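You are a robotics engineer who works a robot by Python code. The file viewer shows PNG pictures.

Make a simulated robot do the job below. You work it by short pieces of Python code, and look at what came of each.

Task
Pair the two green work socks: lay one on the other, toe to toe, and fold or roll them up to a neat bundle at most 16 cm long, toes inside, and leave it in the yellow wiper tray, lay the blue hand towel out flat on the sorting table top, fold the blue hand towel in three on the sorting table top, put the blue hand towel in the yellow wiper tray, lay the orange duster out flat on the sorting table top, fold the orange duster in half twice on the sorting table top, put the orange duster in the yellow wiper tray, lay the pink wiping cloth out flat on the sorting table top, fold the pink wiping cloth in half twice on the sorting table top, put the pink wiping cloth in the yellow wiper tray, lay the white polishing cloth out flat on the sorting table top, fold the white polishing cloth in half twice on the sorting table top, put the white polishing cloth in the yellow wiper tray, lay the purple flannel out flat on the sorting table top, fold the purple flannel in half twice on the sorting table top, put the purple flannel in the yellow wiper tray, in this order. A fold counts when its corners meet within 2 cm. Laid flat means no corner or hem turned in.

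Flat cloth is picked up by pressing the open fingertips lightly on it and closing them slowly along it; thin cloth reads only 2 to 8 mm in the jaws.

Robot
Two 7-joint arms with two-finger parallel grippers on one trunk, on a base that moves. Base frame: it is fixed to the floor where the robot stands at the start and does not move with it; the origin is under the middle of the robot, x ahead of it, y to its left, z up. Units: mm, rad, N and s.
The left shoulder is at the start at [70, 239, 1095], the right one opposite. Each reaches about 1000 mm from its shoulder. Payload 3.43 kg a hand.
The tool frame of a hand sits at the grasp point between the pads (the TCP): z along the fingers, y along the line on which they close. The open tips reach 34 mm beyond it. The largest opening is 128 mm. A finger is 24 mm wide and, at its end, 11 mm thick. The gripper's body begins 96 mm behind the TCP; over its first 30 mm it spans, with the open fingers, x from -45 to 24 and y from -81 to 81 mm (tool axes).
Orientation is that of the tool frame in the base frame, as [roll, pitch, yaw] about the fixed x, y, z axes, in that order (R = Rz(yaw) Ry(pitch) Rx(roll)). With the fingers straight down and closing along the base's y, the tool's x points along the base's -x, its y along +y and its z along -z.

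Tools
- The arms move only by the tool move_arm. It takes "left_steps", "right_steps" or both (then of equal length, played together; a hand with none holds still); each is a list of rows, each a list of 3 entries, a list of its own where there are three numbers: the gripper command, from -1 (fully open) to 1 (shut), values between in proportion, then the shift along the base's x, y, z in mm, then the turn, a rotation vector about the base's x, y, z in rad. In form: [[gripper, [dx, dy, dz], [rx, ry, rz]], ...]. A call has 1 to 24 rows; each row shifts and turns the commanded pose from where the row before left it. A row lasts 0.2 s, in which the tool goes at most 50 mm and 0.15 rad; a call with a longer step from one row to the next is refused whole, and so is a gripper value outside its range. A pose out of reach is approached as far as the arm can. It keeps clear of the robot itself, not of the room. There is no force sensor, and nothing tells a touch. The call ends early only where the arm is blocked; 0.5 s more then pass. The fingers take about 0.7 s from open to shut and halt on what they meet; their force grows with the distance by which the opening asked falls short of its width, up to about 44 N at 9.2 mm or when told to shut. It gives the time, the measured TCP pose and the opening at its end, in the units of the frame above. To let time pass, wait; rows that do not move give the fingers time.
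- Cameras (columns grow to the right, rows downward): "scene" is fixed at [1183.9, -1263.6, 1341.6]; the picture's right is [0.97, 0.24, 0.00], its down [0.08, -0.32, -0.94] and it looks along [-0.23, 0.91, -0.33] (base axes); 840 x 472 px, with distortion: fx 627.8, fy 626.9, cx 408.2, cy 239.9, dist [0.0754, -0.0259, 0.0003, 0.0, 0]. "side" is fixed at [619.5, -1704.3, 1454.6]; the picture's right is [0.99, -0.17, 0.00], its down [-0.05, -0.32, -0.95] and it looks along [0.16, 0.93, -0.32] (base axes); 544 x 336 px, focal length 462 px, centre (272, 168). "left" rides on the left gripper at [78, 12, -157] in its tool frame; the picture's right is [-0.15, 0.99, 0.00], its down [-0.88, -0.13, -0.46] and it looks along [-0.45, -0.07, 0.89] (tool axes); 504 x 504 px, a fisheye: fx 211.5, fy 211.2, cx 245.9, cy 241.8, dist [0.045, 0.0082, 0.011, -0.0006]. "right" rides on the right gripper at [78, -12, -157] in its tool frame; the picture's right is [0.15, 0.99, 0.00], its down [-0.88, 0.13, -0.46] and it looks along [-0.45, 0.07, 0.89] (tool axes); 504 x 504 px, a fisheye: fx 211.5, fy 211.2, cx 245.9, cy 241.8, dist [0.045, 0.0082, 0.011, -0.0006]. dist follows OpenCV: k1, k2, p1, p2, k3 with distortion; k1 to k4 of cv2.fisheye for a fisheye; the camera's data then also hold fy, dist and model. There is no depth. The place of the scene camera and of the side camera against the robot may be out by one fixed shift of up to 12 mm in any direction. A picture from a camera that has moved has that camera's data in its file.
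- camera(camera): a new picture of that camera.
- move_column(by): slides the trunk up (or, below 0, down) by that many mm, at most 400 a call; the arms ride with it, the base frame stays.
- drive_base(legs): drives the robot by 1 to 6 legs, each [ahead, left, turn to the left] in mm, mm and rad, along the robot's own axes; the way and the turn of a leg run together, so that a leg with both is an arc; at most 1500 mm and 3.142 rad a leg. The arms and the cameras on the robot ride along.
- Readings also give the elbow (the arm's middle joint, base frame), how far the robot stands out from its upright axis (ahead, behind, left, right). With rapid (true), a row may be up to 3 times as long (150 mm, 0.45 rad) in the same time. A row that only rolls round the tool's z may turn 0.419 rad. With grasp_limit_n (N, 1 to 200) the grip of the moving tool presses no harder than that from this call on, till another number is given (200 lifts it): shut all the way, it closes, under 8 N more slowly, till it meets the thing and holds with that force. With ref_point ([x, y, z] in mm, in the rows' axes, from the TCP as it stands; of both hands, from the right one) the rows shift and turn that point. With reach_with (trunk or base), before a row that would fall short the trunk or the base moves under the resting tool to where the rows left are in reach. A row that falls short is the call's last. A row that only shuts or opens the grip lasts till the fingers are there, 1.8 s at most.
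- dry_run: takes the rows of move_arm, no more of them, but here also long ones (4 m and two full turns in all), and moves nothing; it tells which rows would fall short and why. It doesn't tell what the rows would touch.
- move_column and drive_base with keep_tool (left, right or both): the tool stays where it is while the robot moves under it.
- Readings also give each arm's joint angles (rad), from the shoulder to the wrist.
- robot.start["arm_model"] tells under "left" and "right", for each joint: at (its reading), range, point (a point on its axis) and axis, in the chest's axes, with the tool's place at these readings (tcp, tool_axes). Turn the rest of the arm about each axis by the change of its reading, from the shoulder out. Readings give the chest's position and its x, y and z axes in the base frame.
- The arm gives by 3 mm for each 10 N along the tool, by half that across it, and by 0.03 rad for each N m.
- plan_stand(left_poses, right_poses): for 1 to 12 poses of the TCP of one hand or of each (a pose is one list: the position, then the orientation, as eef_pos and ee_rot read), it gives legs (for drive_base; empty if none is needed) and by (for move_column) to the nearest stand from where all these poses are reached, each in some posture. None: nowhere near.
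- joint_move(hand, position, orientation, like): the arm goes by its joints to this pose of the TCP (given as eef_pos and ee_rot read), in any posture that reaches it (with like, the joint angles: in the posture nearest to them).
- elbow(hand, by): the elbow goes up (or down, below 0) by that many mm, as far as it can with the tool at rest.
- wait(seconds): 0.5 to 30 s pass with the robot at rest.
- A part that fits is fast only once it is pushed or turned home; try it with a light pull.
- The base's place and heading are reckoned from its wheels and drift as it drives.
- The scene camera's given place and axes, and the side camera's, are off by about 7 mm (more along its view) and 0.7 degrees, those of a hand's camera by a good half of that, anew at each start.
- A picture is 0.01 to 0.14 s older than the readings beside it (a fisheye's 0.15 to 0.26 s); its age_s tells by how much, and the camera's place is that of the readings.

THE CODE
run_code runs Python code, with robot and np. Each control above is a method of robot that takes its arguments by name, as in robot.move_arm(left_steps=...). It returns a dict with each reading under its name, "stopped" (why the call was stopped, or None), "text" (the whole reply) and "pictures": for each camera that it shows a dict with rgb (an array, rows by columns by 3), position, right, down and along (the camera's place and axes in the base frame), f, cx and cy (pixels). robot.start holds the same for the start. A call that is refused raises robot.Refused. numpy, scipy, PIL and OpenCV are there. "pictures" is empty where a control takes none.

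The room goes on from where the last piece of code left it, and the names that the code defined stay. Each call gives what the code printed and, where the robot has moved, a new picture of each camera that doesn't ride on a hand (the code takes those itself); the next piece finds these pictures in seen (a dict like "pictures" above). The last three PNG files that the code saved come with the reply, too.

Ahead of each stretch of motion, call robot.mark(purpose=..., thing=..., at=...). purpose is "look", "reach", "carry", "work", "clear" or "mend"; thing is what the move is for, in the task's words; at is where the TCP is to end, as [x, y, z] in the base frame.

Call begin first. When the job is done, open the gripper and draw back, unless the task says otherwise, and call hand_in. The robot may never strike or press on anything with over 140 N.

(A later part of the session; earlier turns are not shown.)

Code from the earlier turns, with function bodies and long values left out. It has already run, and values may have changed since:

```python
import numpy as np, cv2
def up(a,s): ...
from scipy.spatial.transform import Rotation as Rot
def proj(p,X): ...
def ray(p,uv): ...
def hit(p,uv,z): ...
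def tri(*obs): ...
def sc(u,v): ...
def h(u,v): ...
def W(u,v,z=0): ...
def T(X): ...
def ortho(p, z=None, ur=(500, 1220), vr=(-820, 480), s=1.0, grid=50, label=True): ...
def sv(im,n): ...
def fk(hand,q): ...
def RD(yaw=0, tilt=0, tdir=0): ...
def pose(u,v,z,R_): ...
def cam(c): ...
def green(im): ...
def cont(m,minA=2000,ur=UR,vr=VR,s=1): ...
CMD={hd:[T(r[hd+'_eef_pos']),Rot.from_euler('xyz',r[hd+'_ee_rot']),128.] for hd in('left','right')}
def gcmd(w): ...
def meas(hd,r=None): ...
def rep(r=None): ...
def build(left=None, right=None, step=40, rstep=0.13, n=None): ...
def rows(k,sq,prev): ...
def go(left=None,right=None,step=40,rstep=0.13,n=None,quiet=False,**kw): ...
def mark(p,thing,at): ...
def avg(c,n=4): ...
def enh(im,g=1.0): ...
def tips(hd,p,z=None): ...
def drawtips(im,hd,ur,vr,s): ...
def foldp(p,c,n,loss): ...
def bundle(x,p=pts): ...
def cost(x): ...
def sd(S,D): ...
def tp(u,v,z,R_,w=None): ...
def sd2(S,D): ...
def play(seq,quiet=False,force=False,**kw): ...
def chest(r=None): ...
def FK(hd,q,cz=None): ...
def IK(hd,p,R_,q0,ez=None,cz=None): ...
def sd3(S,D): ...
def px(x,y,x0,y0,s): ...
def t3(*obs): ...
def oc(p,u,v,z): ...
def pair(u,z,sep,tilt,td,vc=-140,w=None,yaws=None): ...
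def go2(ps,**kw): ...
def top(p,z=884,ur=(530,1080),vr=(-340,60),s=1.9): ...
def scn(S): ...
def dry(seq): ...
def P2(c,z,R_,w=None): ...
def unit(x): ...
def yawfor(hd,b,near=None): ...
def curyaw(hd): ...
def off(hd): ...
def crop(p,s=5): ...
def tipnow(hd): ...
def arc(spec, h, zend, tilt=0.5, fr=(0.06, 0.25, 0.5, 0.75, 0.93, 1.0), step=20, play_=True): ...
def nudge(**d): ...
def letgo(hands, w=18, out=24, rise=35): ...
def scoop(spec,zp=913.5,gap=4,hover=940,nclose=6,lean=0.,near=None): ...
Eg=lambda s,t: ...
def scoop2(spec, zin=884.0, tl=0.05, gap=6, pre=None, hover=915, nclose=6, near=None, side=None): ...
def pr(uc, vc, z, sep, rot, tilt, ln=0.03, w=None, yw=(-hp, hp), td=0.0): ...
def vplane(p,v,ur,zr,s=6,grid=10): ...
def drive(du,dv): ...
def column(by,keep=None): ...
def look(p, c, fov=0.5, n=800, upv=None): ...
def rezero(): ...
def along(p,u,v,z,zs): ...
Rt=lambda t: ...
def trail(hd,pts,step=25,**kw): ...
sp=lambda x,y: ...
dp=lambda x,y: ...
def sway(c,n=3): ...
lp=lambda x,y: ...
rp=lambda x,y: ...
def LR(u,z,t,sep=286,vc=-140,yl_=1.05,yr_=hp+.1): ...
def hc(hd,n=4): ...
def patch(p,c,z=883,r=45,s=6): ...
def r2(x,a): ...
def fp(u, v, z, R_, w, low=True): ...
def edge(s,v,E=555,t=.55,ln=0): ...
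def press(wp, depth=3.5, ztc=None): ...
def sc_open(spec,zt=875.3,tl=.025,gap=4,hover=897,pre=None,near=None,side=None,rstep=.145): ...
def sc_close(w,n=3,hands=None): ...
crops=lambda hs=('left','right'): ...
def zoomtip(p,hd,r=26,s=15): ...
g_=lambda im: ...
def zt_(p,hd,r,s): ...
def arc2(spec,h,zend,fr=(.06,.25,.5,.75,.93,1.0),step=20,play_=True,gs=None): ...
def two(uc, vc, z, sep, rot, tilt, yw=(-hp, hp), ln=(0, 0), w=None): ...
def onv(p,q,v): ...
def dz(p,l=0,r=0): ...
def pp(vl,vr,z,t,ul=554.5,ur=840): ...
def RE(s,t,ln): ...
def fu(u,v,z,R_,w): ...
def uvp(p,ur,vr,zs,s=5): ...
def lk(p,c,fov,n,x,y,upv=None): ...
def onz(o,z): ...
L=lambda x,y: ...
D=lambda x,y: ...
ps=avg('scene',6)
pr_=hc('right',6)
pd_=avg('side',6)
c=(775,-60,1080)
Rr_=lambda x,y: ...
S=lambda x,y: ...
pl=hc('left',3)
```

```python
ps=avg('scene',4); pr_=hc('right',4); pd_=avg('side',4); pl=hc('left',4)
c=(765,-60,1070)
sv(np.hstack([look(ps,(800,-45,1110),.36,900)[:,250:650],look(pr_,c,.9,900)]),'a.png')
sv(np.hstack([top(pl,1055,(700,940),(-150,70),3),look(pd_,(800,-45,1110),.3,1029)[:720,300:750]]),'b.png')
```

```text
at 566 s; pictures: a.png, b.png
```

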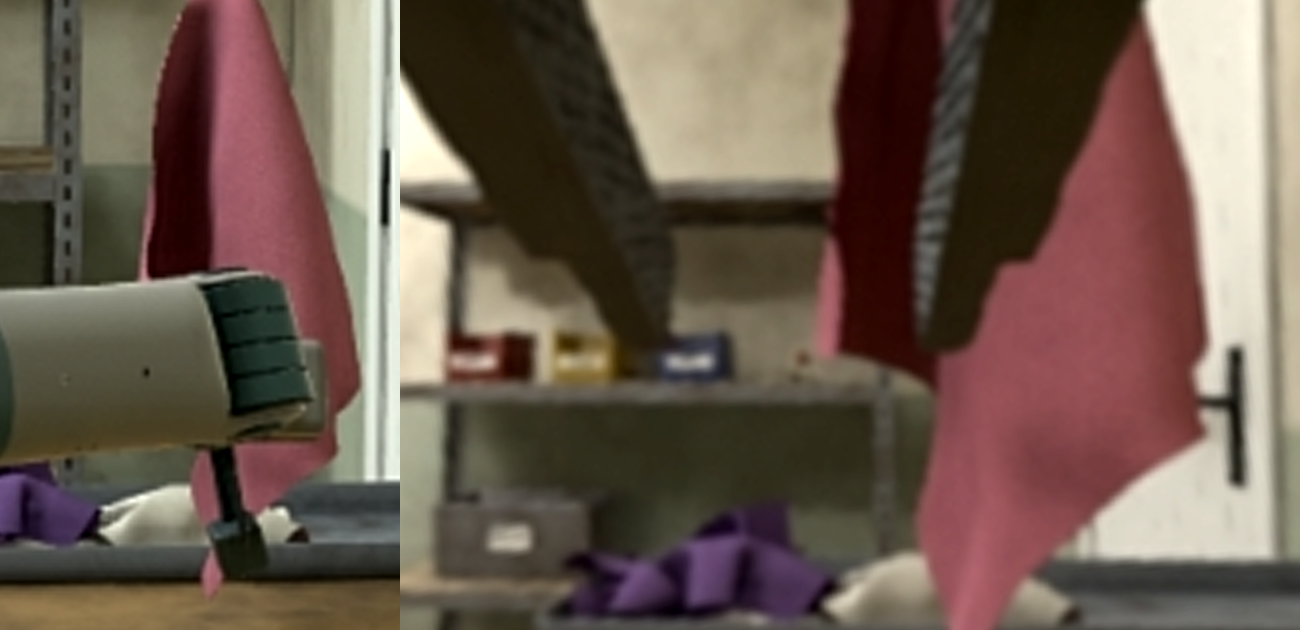

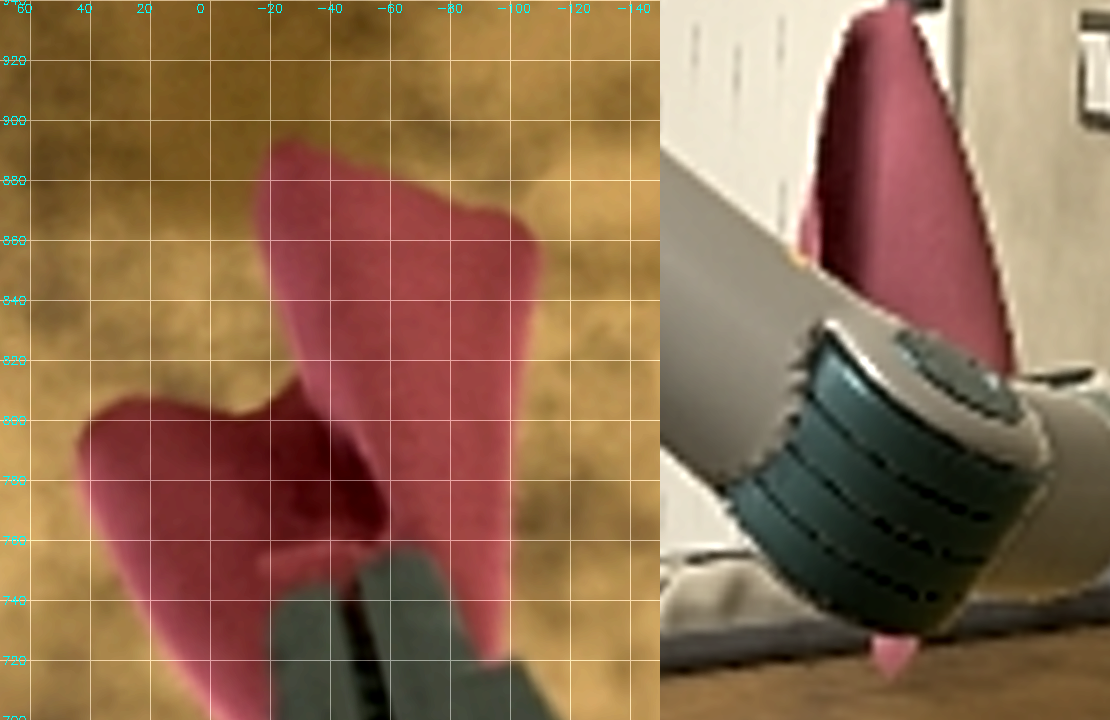

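```python
print(sway('right'))
pr_=hc('right',4)
sv(look(pr_,c,.45,900),'a.png')
Rr_=lambda x,y:lk(pr_,c,.9,900,x-400,y)
for v in (-75,-57,-40): print(v,onv(*Rr_(838,358),v),onv(*Rr_(838,250),v),onv(*Rr_(818,358),v),onv(*Rr_(930,380),v))
print(T(pr_['position']))
```

```text
91386
-75 [ 761.5  -75.  1054.8] [ 761.5  -75.  1090.4] [ 754.9  -75.  1054.8] [ 791.6  -75.  1047.6]
-57 [ 760.9  -57.  1055.1] [ 760.9  -57.  1092.7] [ 754.   -57.  1055.1] [ 792.7  -57.  1047.6]
-40 [ 760.4  -40.  1055.5] [ 760.4  -40.  1094.9] [ 753.2  -40.  1055.5] [ 793.7  -40.  1047.6]
[ 771.38146257 -402.46384921 1047.57745186]
at 567 s; pictures: scene, side, a.png
```

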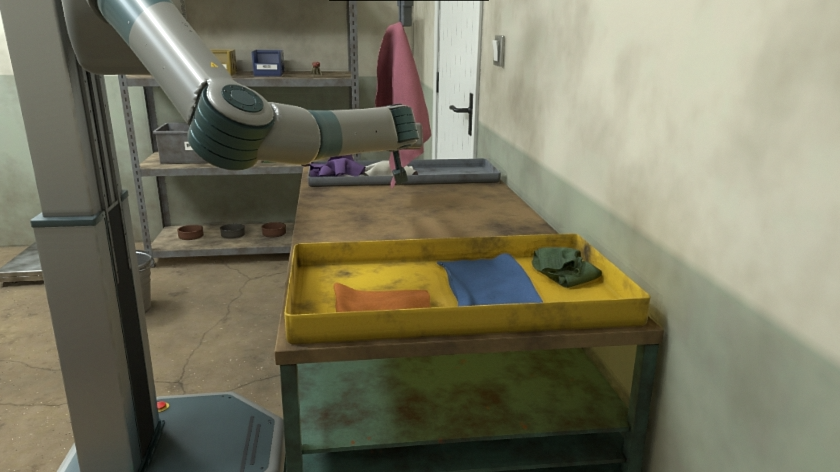

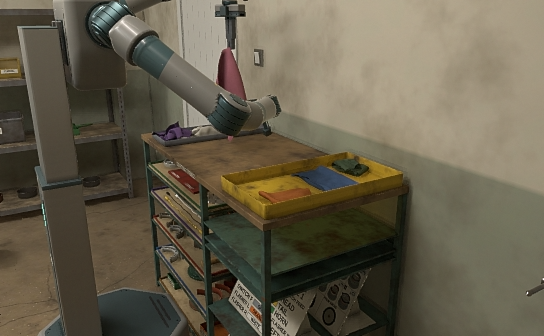

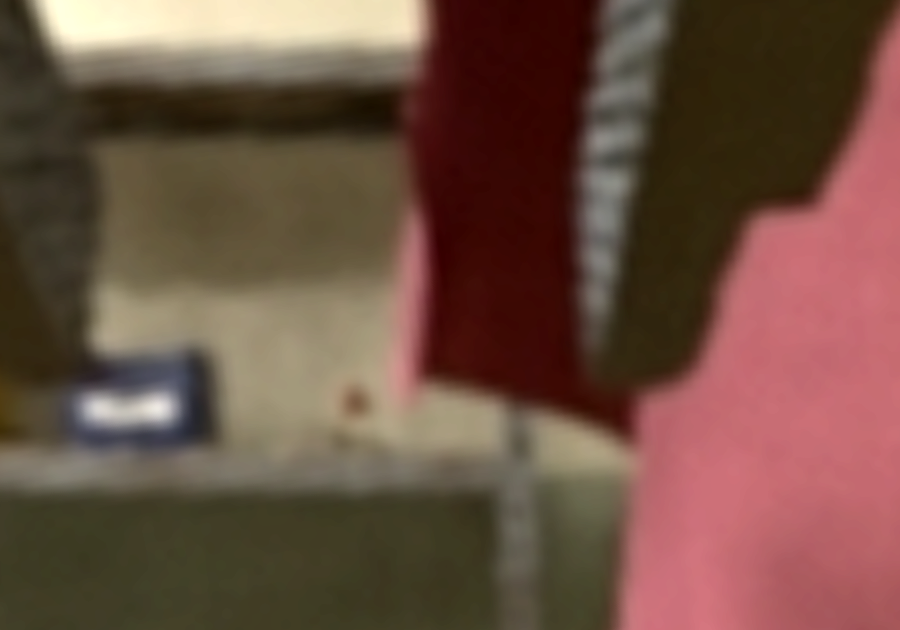

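```python
PA=pr_; oA=lk(pr_,c,.45,900,410,410)
Rg=RD(1.62,1.25,1.62)
go(right=[tp(758,-100,1060,Rg,34)],step=22,quiet=True)
pr_=hc('right',4)
sv(look(pr_,c,.55,900),'a.png'); print(T(pr_['position']))
```

```text
[ 776.06859479 -308.23218539 1044.17199189]
at 570 s; pictures: scene, side, a.png
```

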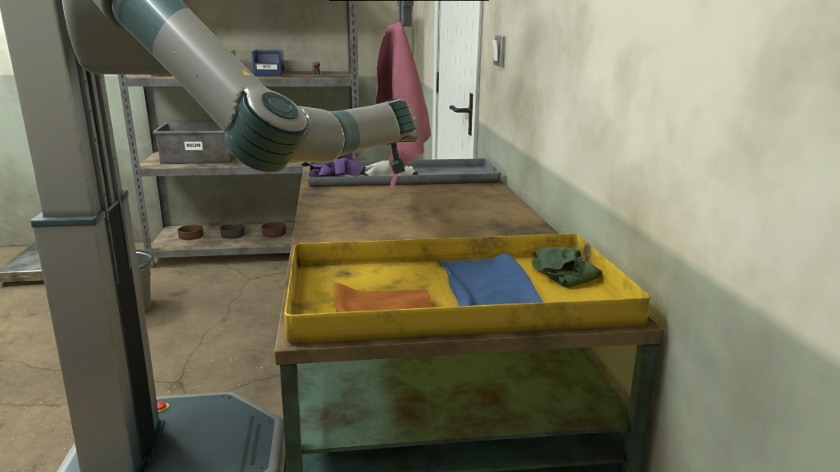

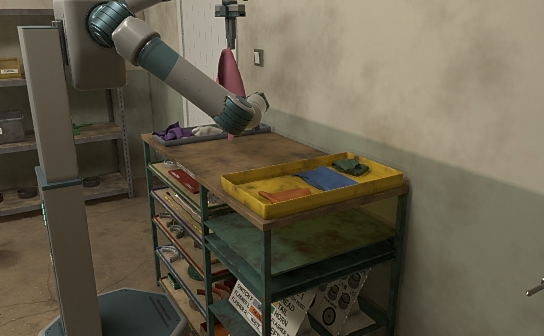

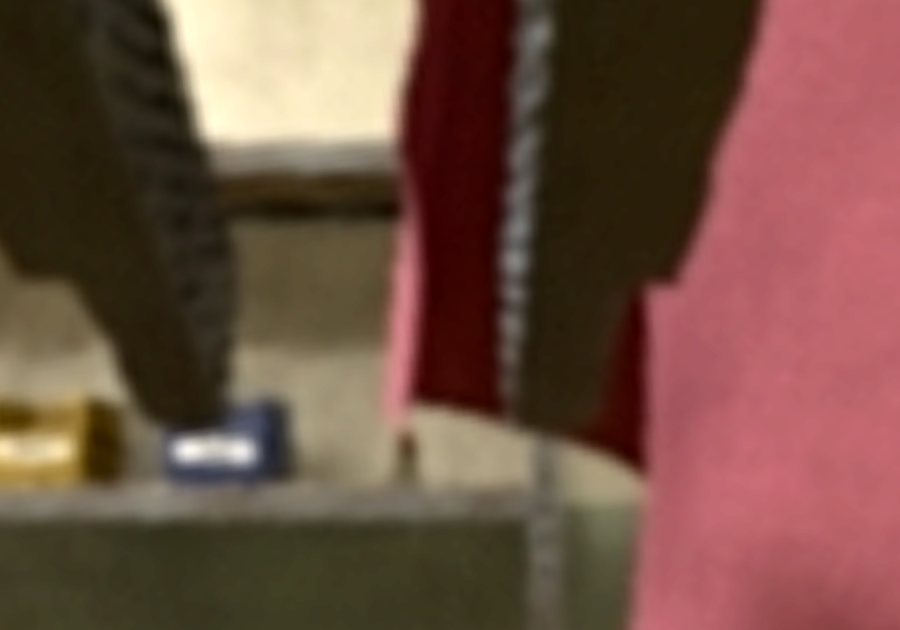

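```python
ps=avg('scene',8); pd_=avg('side',8)
tl_=meas('left')[0]+34*T(meas('left')[1].apply([0,0,1])); print(tl_)
sv(np.hstack([vplane(ps,-57,(720,880),(1100,1350),3.5),vplane(pd_,-57,(720,880),(1100,1350),3.5)]),'a.png')
for p in (ps,pd_): print(onv(p,proj(p,W(*tl_)),-57))
```

```text
[ 828.79419987  -28.0040723  1313.70046812]
[ 825.5  -57.  1314.2]
[ 814.6  -57.  1316. ]
at 570 s; pictures: a.png
```

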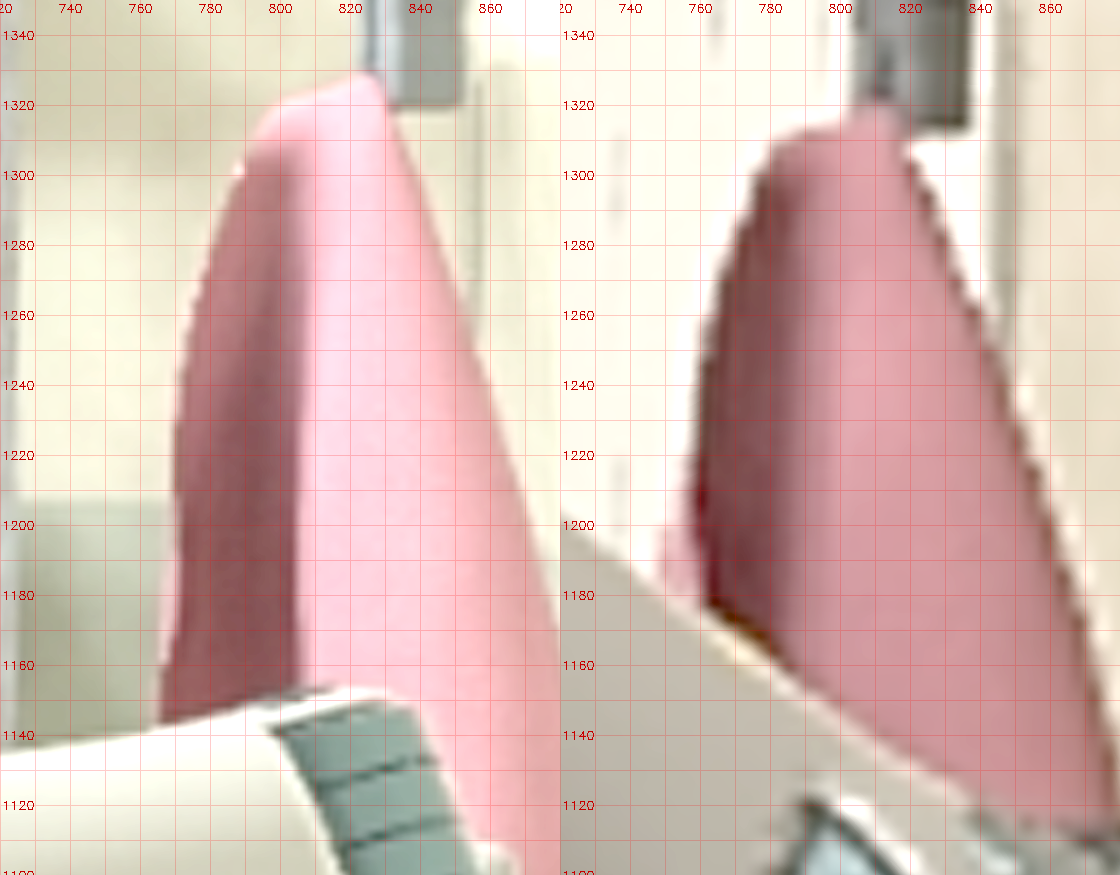

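```python
go(right=[tp(758,-55,1060,Rg,32),tp(757.5,-32,1060,Rg,32)],step=[16,12],quiet=True)
a=crop(cam('right'))
go(right=[tp(757.5,-32,1060,Rg,0)],n=[3])
sv(np.hstack([a,crop(cam('right'))]),'a.png')
```

```text
left [ 828.6  -27.8 1347.6] err [-1.4  2.2 -1.4] rot 0.006 w 1.3 q [1.95, 0.47, -1.69, 1.62, 1.9, -1.6, -1.61]
right [ 757.7  -64.4 1072.1] err [-1.4 -0.2  1.4] rot 0.009 w 1.7 q [0.83, 0.52, -1.23, 1.68, 1.99, -0.64, -1.14]
t 572.5 stopped None chest z 1422.7
at 573 s; pictures: scene, side, a.png
```

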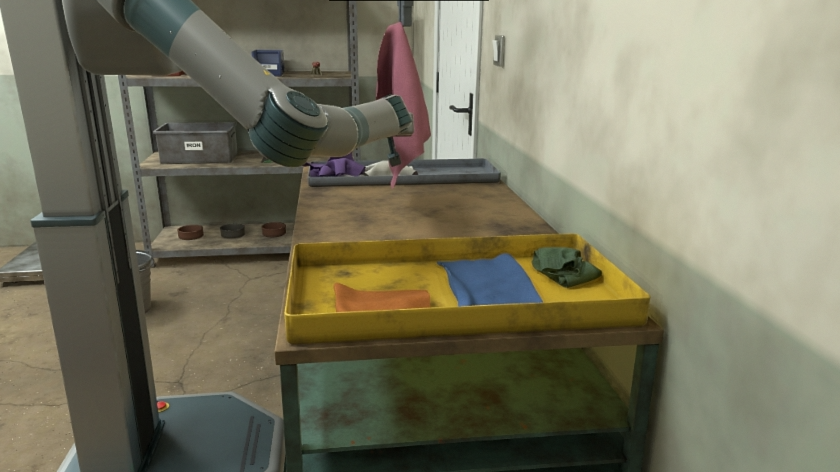

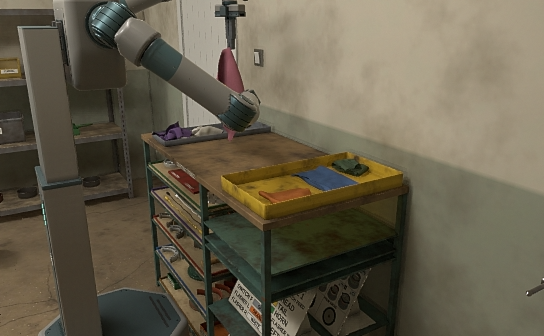

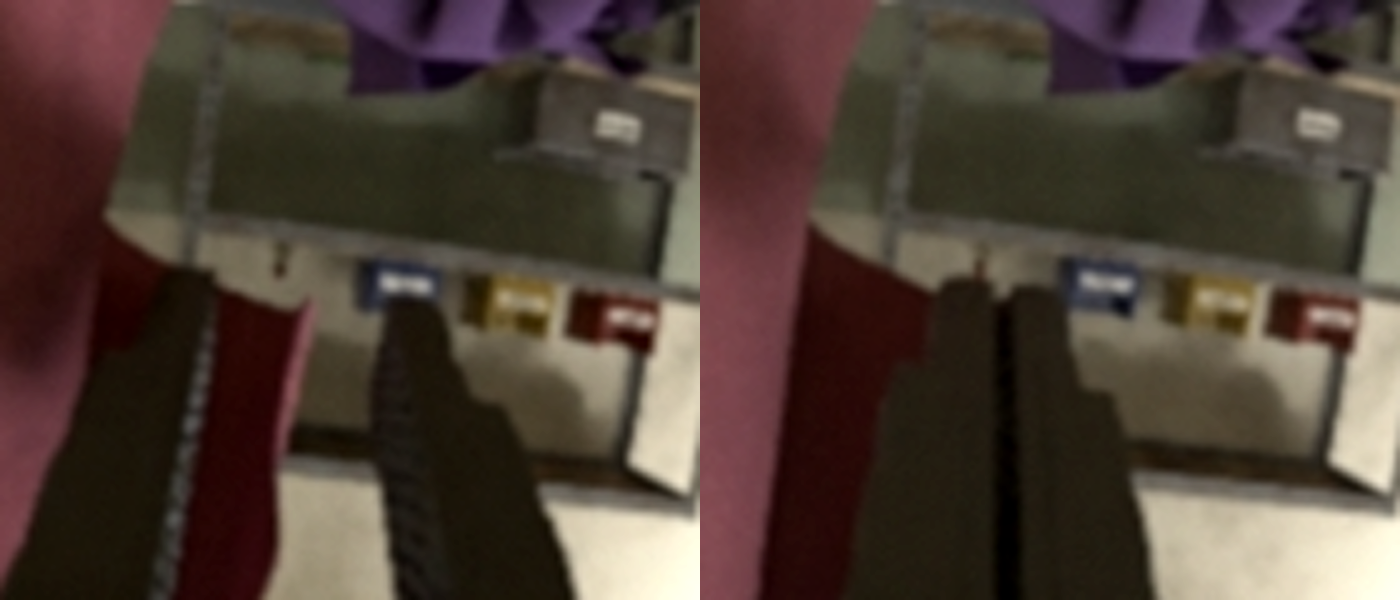

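```python
mark('work','pink wiping cloth spread',(900,-140,1250))
def spread(end,sep1,k=6,ln=.03):
    # from the present grips to side by side; the line between the tips swings round, their distance grows evenly
    tl0,tr0=tipnow('left'),tipnow('right'); Rl0,Rr0=CMD['left'][1],CMD['right'][1]
    m0=(tl0+tr0)/2; d0=tl0-tr0; s0=np.linalg.norm(d0); d0=d0/s0; d1=np.array([0,1.,0])
    Rl1,Rr1=RE(1,0,ln),RE(-1,0,ln); ax=np.cross(d0,d1); an=np.arctan2(np.linalg.norm(ax),d0@d1); ax=unit(ax)
    out=[]
    for f in np.arange(1,k+1)/k:
        d=Rot.from_rotvec(ax*an*f).apply(d0); m=m0+(np.array(end,float)-m0)*f; s=s0+(sep1-s0)*f-10*np.sin(np.pi*f)
        a=m+d*s/2; b=m-d*s/2
        out.append([tp(*a,Rot.from_rotvec((Rl1*Rl0.inv()).as_rotvec()*f)*Rl0),tp(*b,Rot.from_rotvec((Rr1*Rr0.inv()).as_rotvec()*f)*Rr0)])
    return out
ps_=spread((905,-140,1215),266)
for p in ps_: print(p[0][0].round(),p[1][0].round())
go2(ps_,step=24,rstep=.11)
pl=hc('left',2); pr_=hc('right',2); pd_=avg('side',3); ps=avg('scene',3)
sv(np.hstack([look(pd_,(905,-140,1080),.36,800),look(ps,(905,-140,1080),.42,800)[:,200:600]]),'a.png'); sv(np.hstack([pl['rgb'],pr_['rgb']]),'b.png')
```

```text
[ 847.  -15. 1347.] [ 779. -113. 1088.]
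[ 861.   -2. 1337.] [ 802. -157. 1113.]
[ 874.    6. 1322.] [ 825. -196. 1142.]
[ 886.    8. 1301.] [ 851. -230. 1175.]
[ 896.    5. 1277.] [ 877. -256. 1211.]
[ 905.   -6. 1249.] [ 905. -274. 1249.]
left [ 904.1   -3.4 1249. ] err [-0.9  2.6  0. ] rot 0.006 w 1.3 q [1.85, 0.44, -1.87, 1.42, 1.86, -1.41, -0.65]
right [ 904.  -273.2 1251.3] err [-1.   0.8  2.3] rot 0.005 w 1.7 q [1.7, 0.45, -1.62, 1.41, 1.7, -1.57, -0.62]
t 577.2 stopped None chest z 1422.8
at 578 s; pictures: scene, side, a.png, b.png
```

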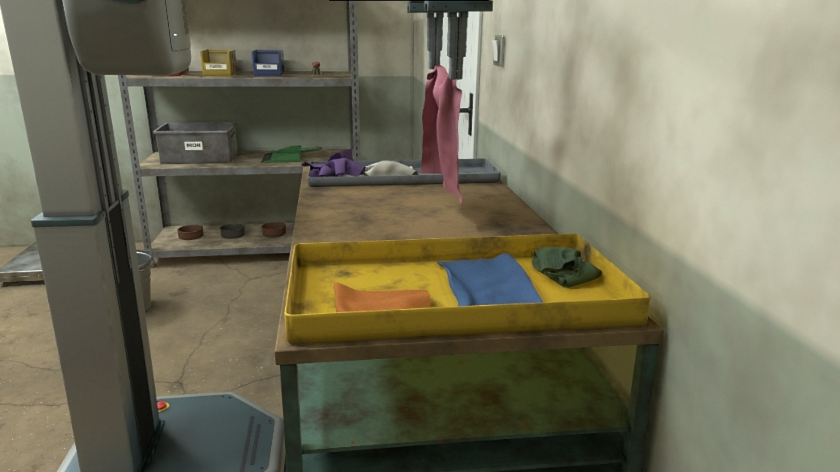

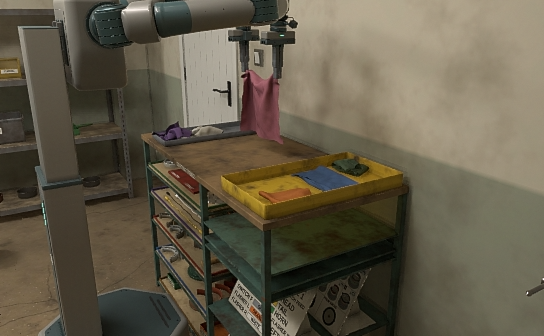

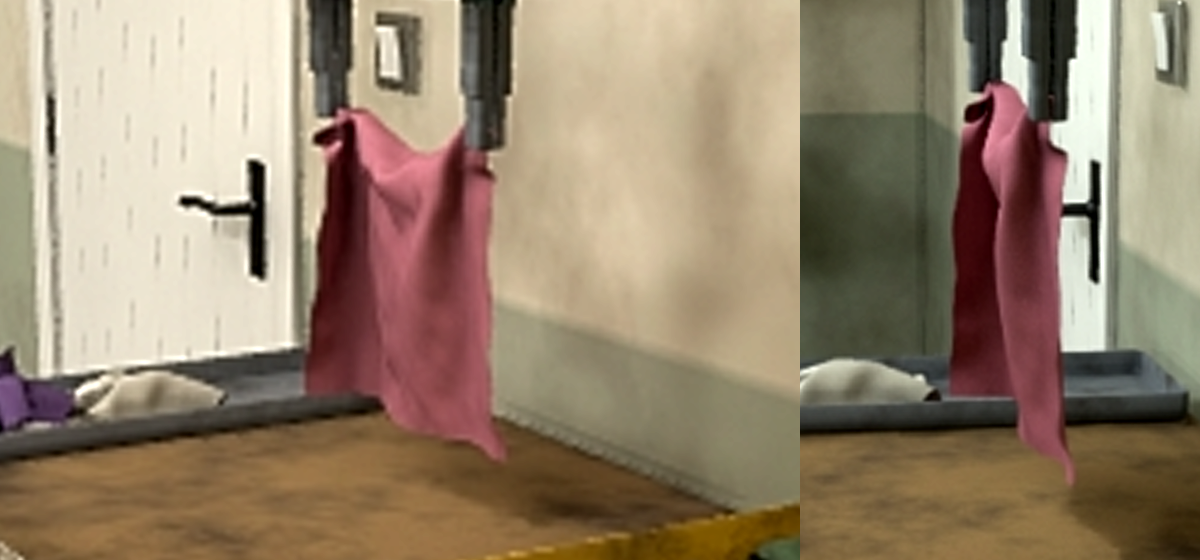

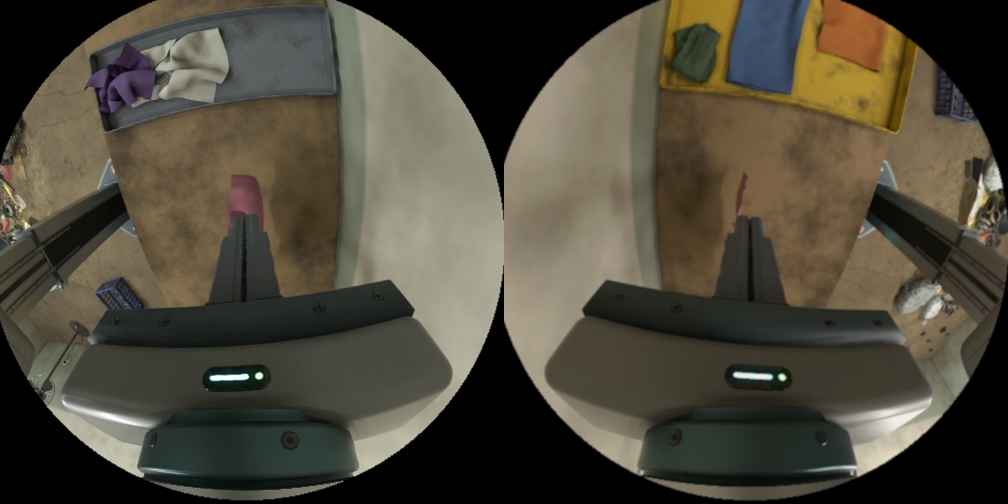

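```python
RlA=Rot.from_euler('z',-.45)*RE(1,0,.03)
go(left=[tp(909,1,1215,RlA)],right=[tp(905,-279,1215,RE(-1,0,.03))],n=[4],quiet=True)
robot.wait(seconds=.5)
pl=hc('left',2); pr_=hc('right',2); pd_=avg('side',3); ps=avg('scene',3)
sv(np.hstack([look(pd_,(905,-140,1080),.36,800),look(ps,(905,-140,1080),.42,800)[:,200:600]]),'a.png'); sv(np.hstack([enh(up(pl['rgb'][130:270,175:315],5)),enh(up(pr_['rgb'][130:270,175:315],5))]),'b.png')
print(meas('left'),meas('right'))
```

```text
(array([ 908.01613396,    2.03972144, 1248.3       ]), Rotation.from_matrix(array([[ 8.06671293e-02,  9.96740601e-01, -9.94769035e-04],
                            [ 9.96227466e-01, -8.06575561e-02, -3.20186649e-02],
                            [-3.19945389e-02,  1.59183755e-03, -9.99486776e-01]])), 1.3) (array([ 903.97270051, -279.76698651, 1250.5       ]), Rotation.from_matrix(array([[ 3.61204184e-01, -9.32395748e-01, -1.30271203e-02],
                            [-9.31829940e-01, -3.61438795e-01,  3.24801437e-02],
                            [-3.49928546e-02,  4.07096925e-04, -9.99387480e-01]])), 1.7)
at 580 s; pictures: scene, side, a.png, b.png
```

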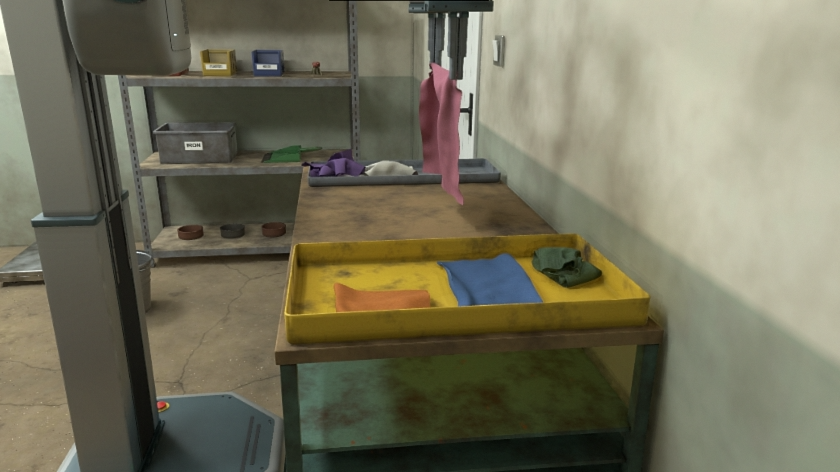

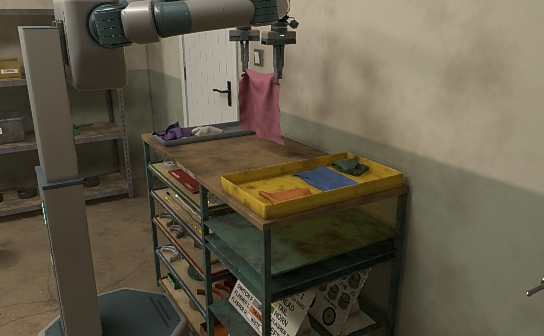

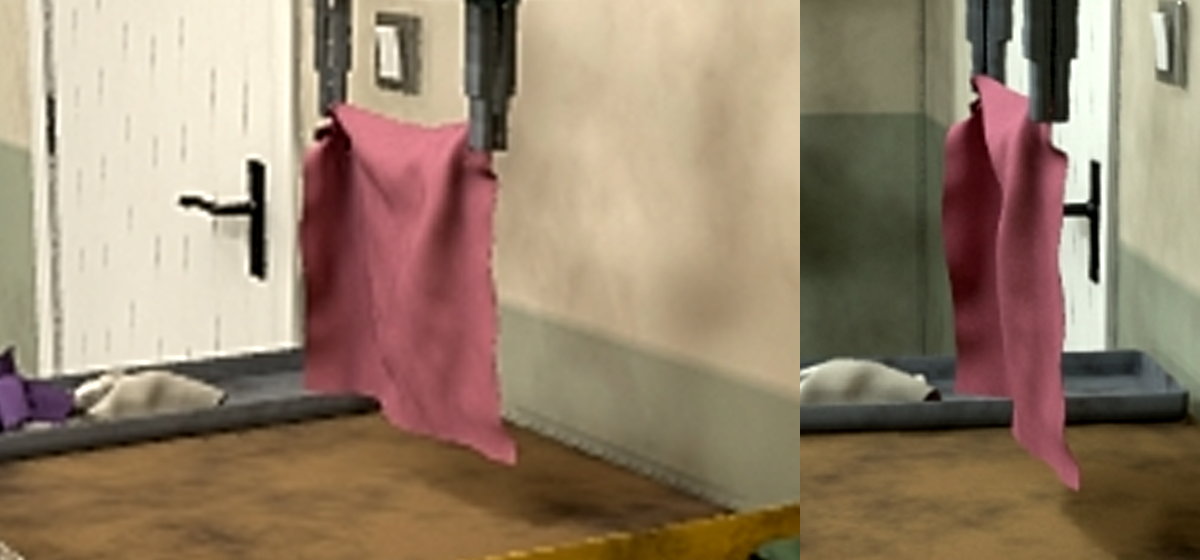

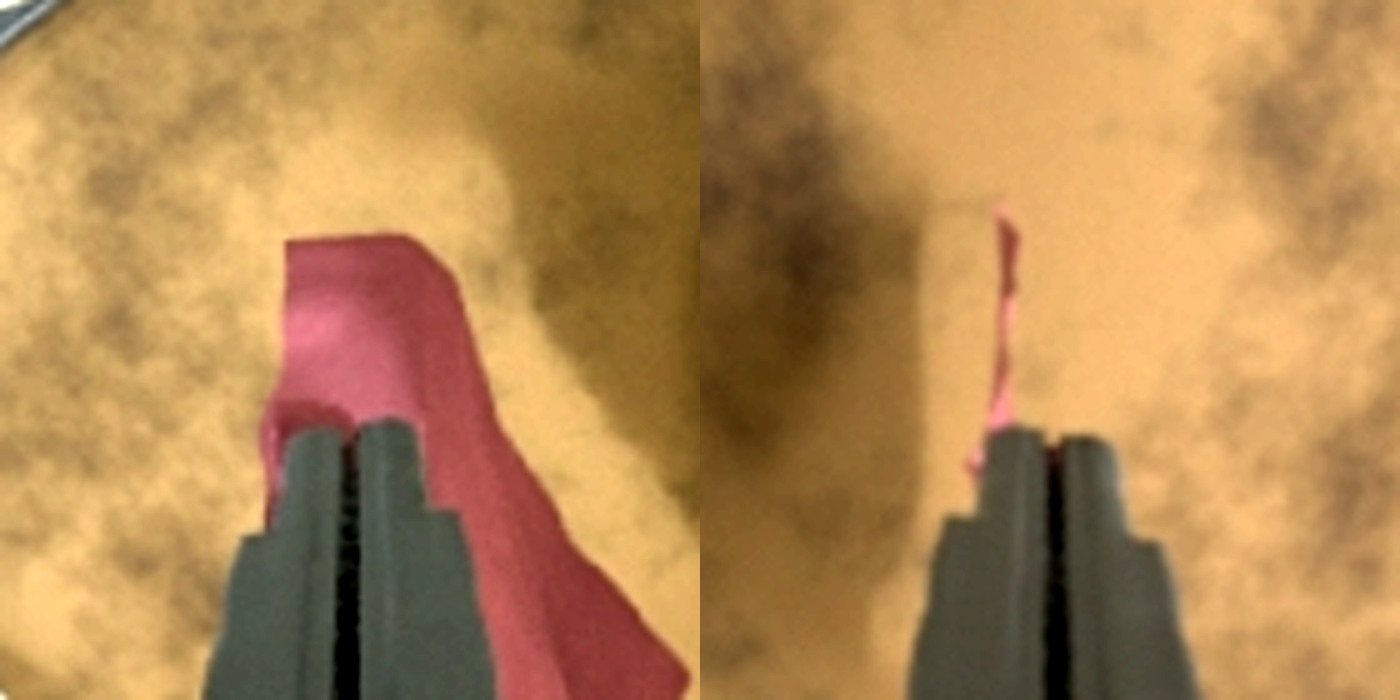

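```python
mark('work','pink wiping cloth laid flat',(570,-140,922))
def lay(u,z,t,yl=0,du=0,vc=-139,sep=281,ln=.03):
    return [tp(u+du,vc+sep/2,z,Rot.from_euler('z',yl)*RE(1,t,ln)),tp(u,vc-sep/2,z,RE(-1,t,ln))]
go2([lay(900,1205,0,-.45,4),lay(872,1172,0,-.45,4),lay(825,1130,.08,-.4,5),lay(735,1048,.25,-.3,8)],step=[10,20,22,24])
pl=hc('left',2); pr_=hc('right',2); pd_=avg('side',3); ps=avg('scene',3)
sv(np.hstack([look(pd_,(800,-140,950),.3,700),look(ps,(800,-140,950),.3,700)]),'a.png'); sv(np.hstack([top(pl,884,(640,940),(-140,100),2.6),top(pr_,884,(640,940),(-380,-140),2.6)]),'b.png')
```

```text
left [ 734.4    6.1 1082.8] err [-0.9  1.1  1.9] rot 0.006 w 1.3 q [1.64, 0.67, -2.0, 2.2, 1.12, -1.13, -0.22]
right [ 725.6 -280.9 1083.3] err [-1.  -0.4  2.4] rot 0.007 w 1.7 q [1.47, 0.67, -1.79, 2.22, 1.07, -1.37, 0.06]
t 583.8 stopped None chest z 1423.2
at 584 s; pictures: scene, side, a.png, b.png
```

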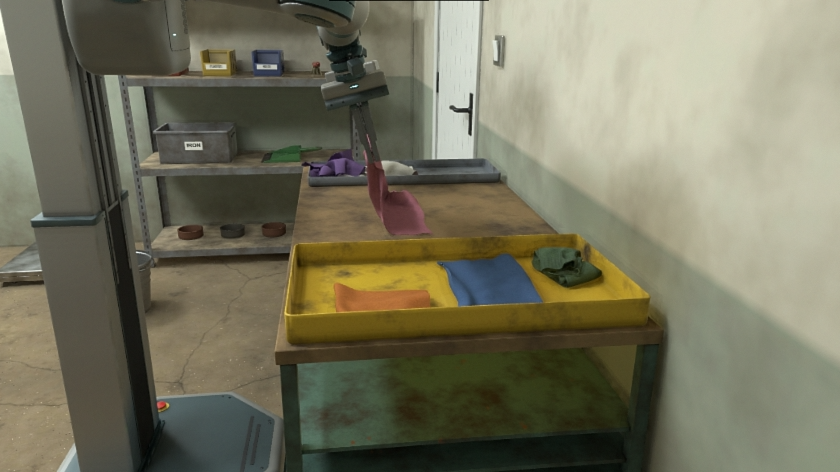

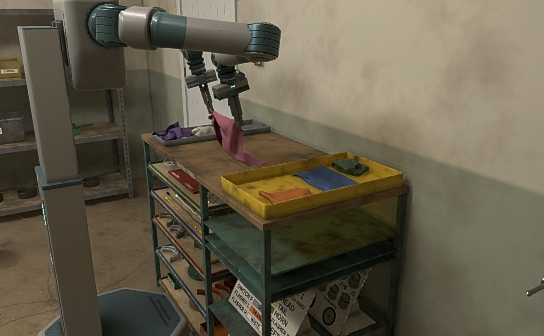

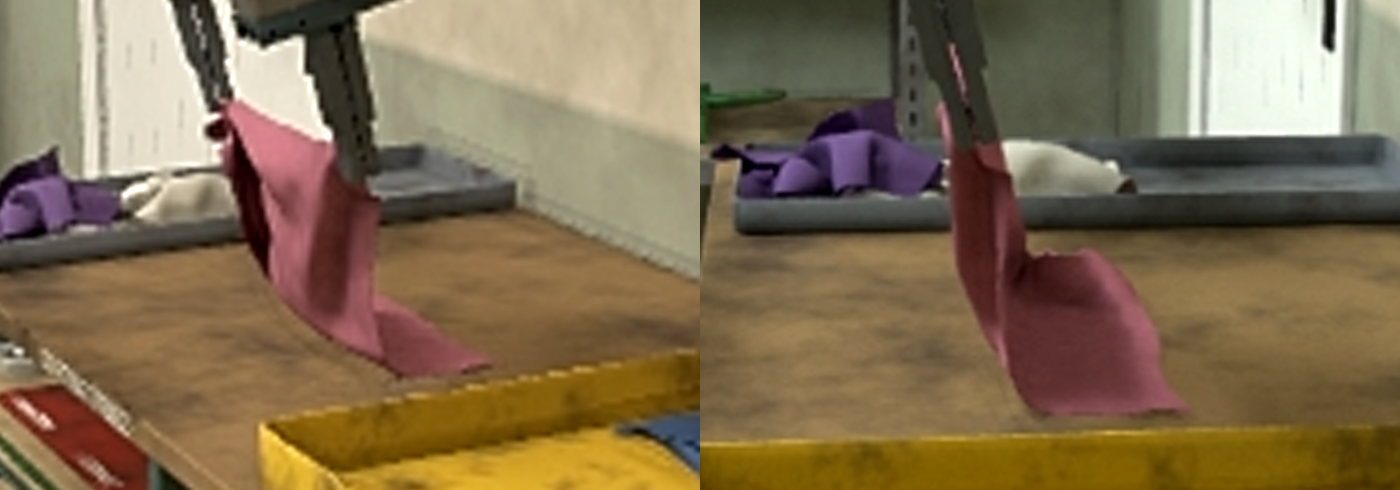

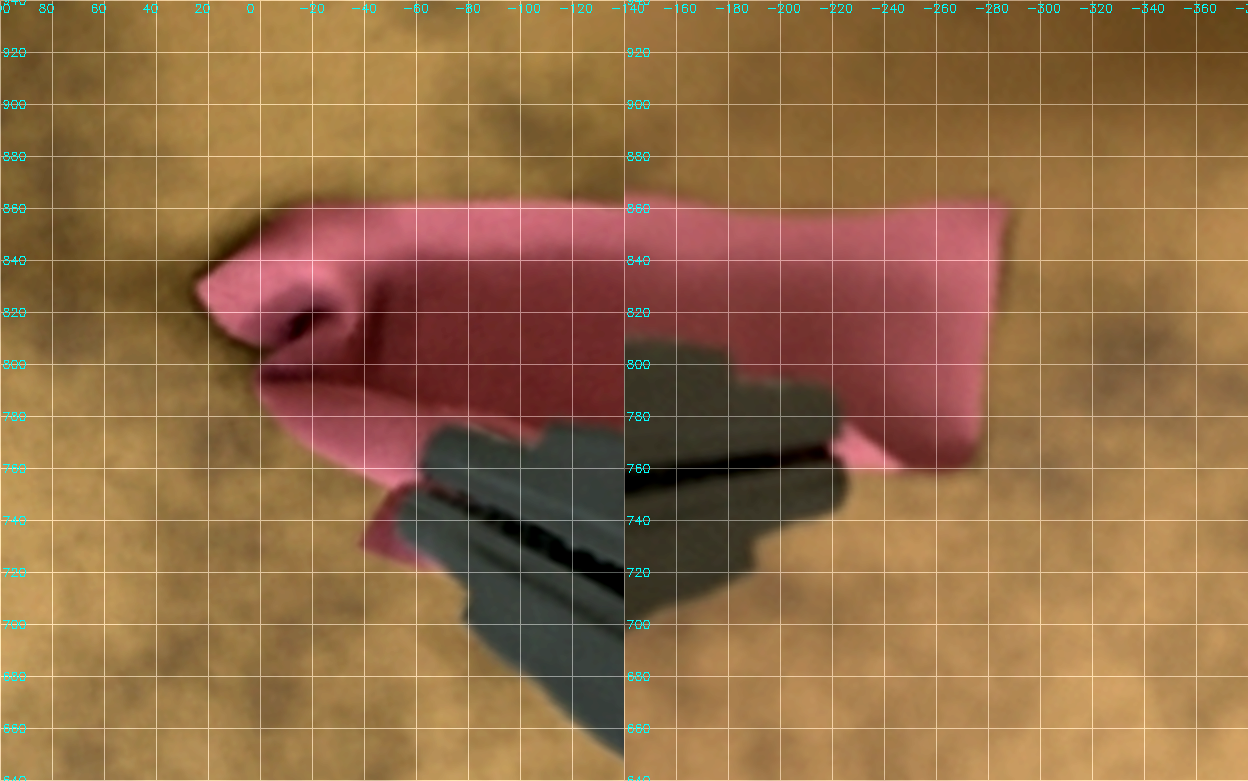

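```python
mark('mend','pink wiping cloth',(735,-140,1075))
def lay(u,z,t,yl=0,du=0,vc=-139,sep=281,ln=.03,dl=0):
    return [tp(u+du,vc+sep/2,z+dl,Rot.from_euler('z',yl)*RE(1,t,ln)),tp(u,vc-sep/2,z,RE(-1,t,ln))]
go2([lay(800,1135,.1,-.45,6,-130),lay(875,1200,0,-.6,6,-100,dl=-5),lay(915,1215,0,-.65,6,-66,dl=-12),lay(920,1212,0,-.65,6,-62,dl=-14)],step=[30,28,18,8],quiet=True)
pl=hc('left',1); a=top(pl,935,(820,1000),(-40,140),3)
go2([lay(908,1185,0,-.65,6,-76,dl=-16),lay(885,1155,0,-.6,6,-108,dl=-16),lay(850,1125,.05,-.5,6,-138,dl=-12),lay(815,1100,.12,-.4,6,-143,dl=-6)],step=[14,18,20,20])
pl=hc('left',2); pr_=hc('right',2); pd_=avg('side',3); ps=avg('scene',3)
sv(np.hstack([look(pd_,(840,-140,980),.3,700),look(ps,(840,-140,980),.3,700)]),'a.png'); sv(np.hstack([a,top(pl,884,(780,960),(-80,100),3)]),'b.png')
```

```text
left [8.1700e+02 1.1000e+00 1.1282e+03] err [-0.7  1.1  0.5] rot 0.007 w 1.3 q [1.72, 0.58, -1.95, 1.85, 1.53, -1.15, -0.7]
right [ 808.4 -285.5 1135.5] err [-2.5 -1.   1.8] rot 0.002 w 1.7 q [1.56, 0.62, -1.71, 1.89, 1.41, -1.38, -0.28]
t 592.1 stopped None chest z 1425.4
at 592 s; pictures: scene, side, a.png, b.png
```

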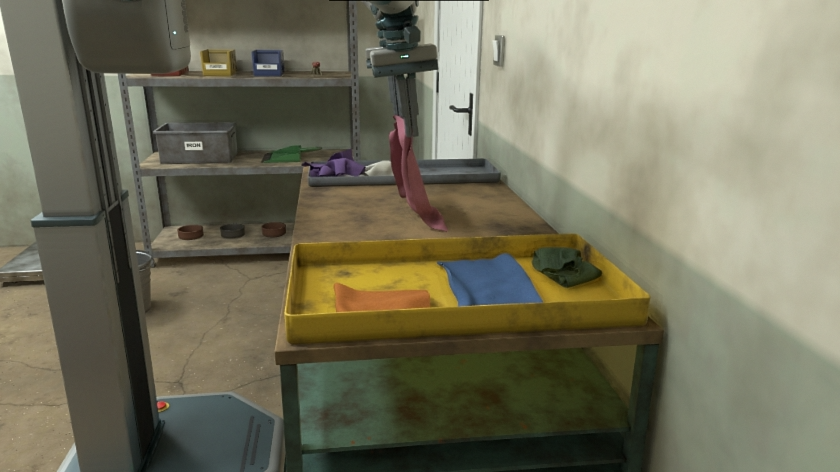

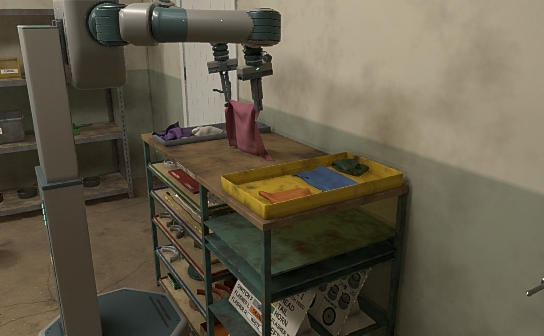

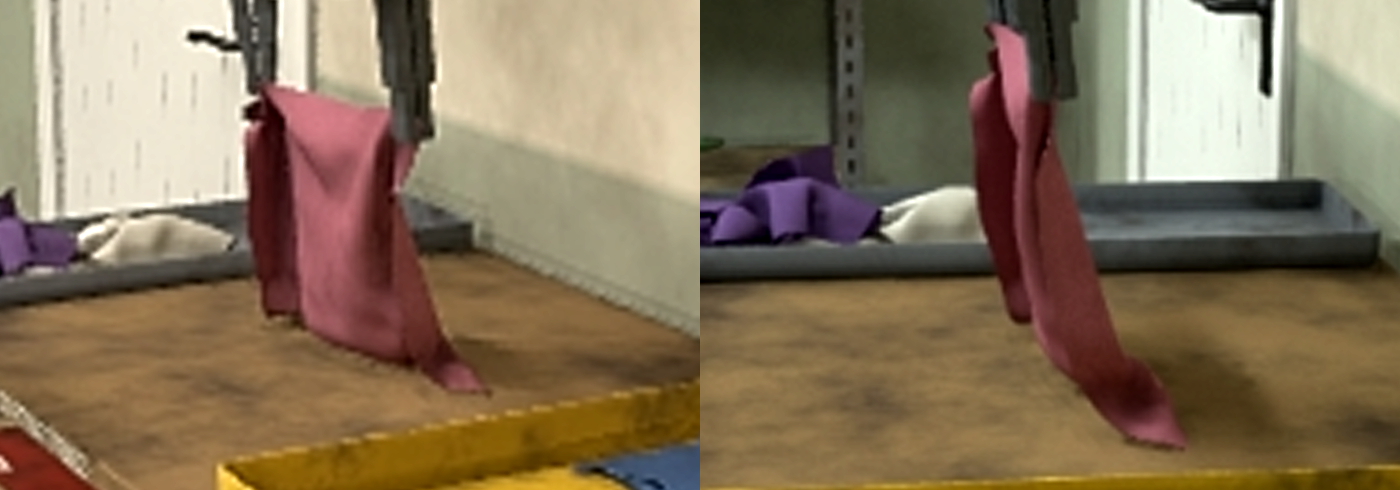

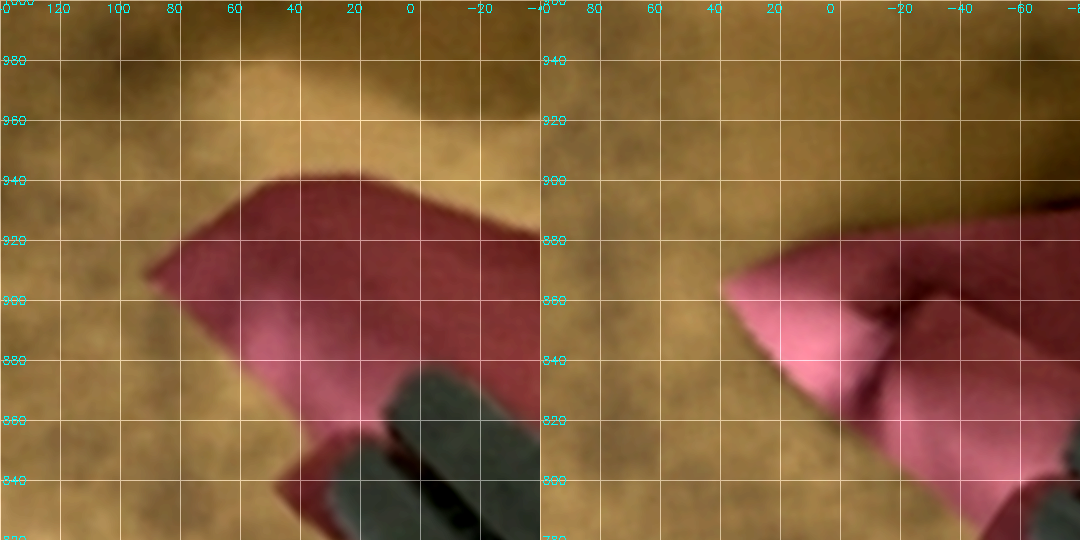

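```python
mark('work','pink wiping cloth laid flat',(570,-140,922))
go2([lay(735,1035,.25,-.35,8,-143,dl=-3),lay(655,958,.42,-.25,10,-141),lay(612,915,.5,-.15,12,-140)],step=[24,24,18])
pl=hc('left',2); pr_=hc('right',2); pd_=avg('side',3); ps=avg('scene',3)
sv(np.hstack([look(pd_,(740,-140,900),.3,700),look(ps,(740,-140,900),.3,700)]),'a.png'); sv(np.hstack([top(pl,884,(540,940),(-160,100),2.4),top(pr_,884,(540,940),(-380,-120),2.4)]),'b.png')
```

```text
left [606.9   3.3 944.2] err [-1.1 -0.5 -0.6] rot 0.003 w 1.3 q [1.12, 0.64, -2.13, 2.4, 0.2, -1.47, 0.34]
right [ 592.5 -282.8  947.5] err [-3.2 -1.4  2.7] rot 0.007 w 1.7 q [1.04, 0.61, -2.07, 2.42, 0.21, -1.62, 0.44]
t 595.6 stopped None chest z 1423.1
at 596 s; pictures: scene, side, a.png, b.png
```

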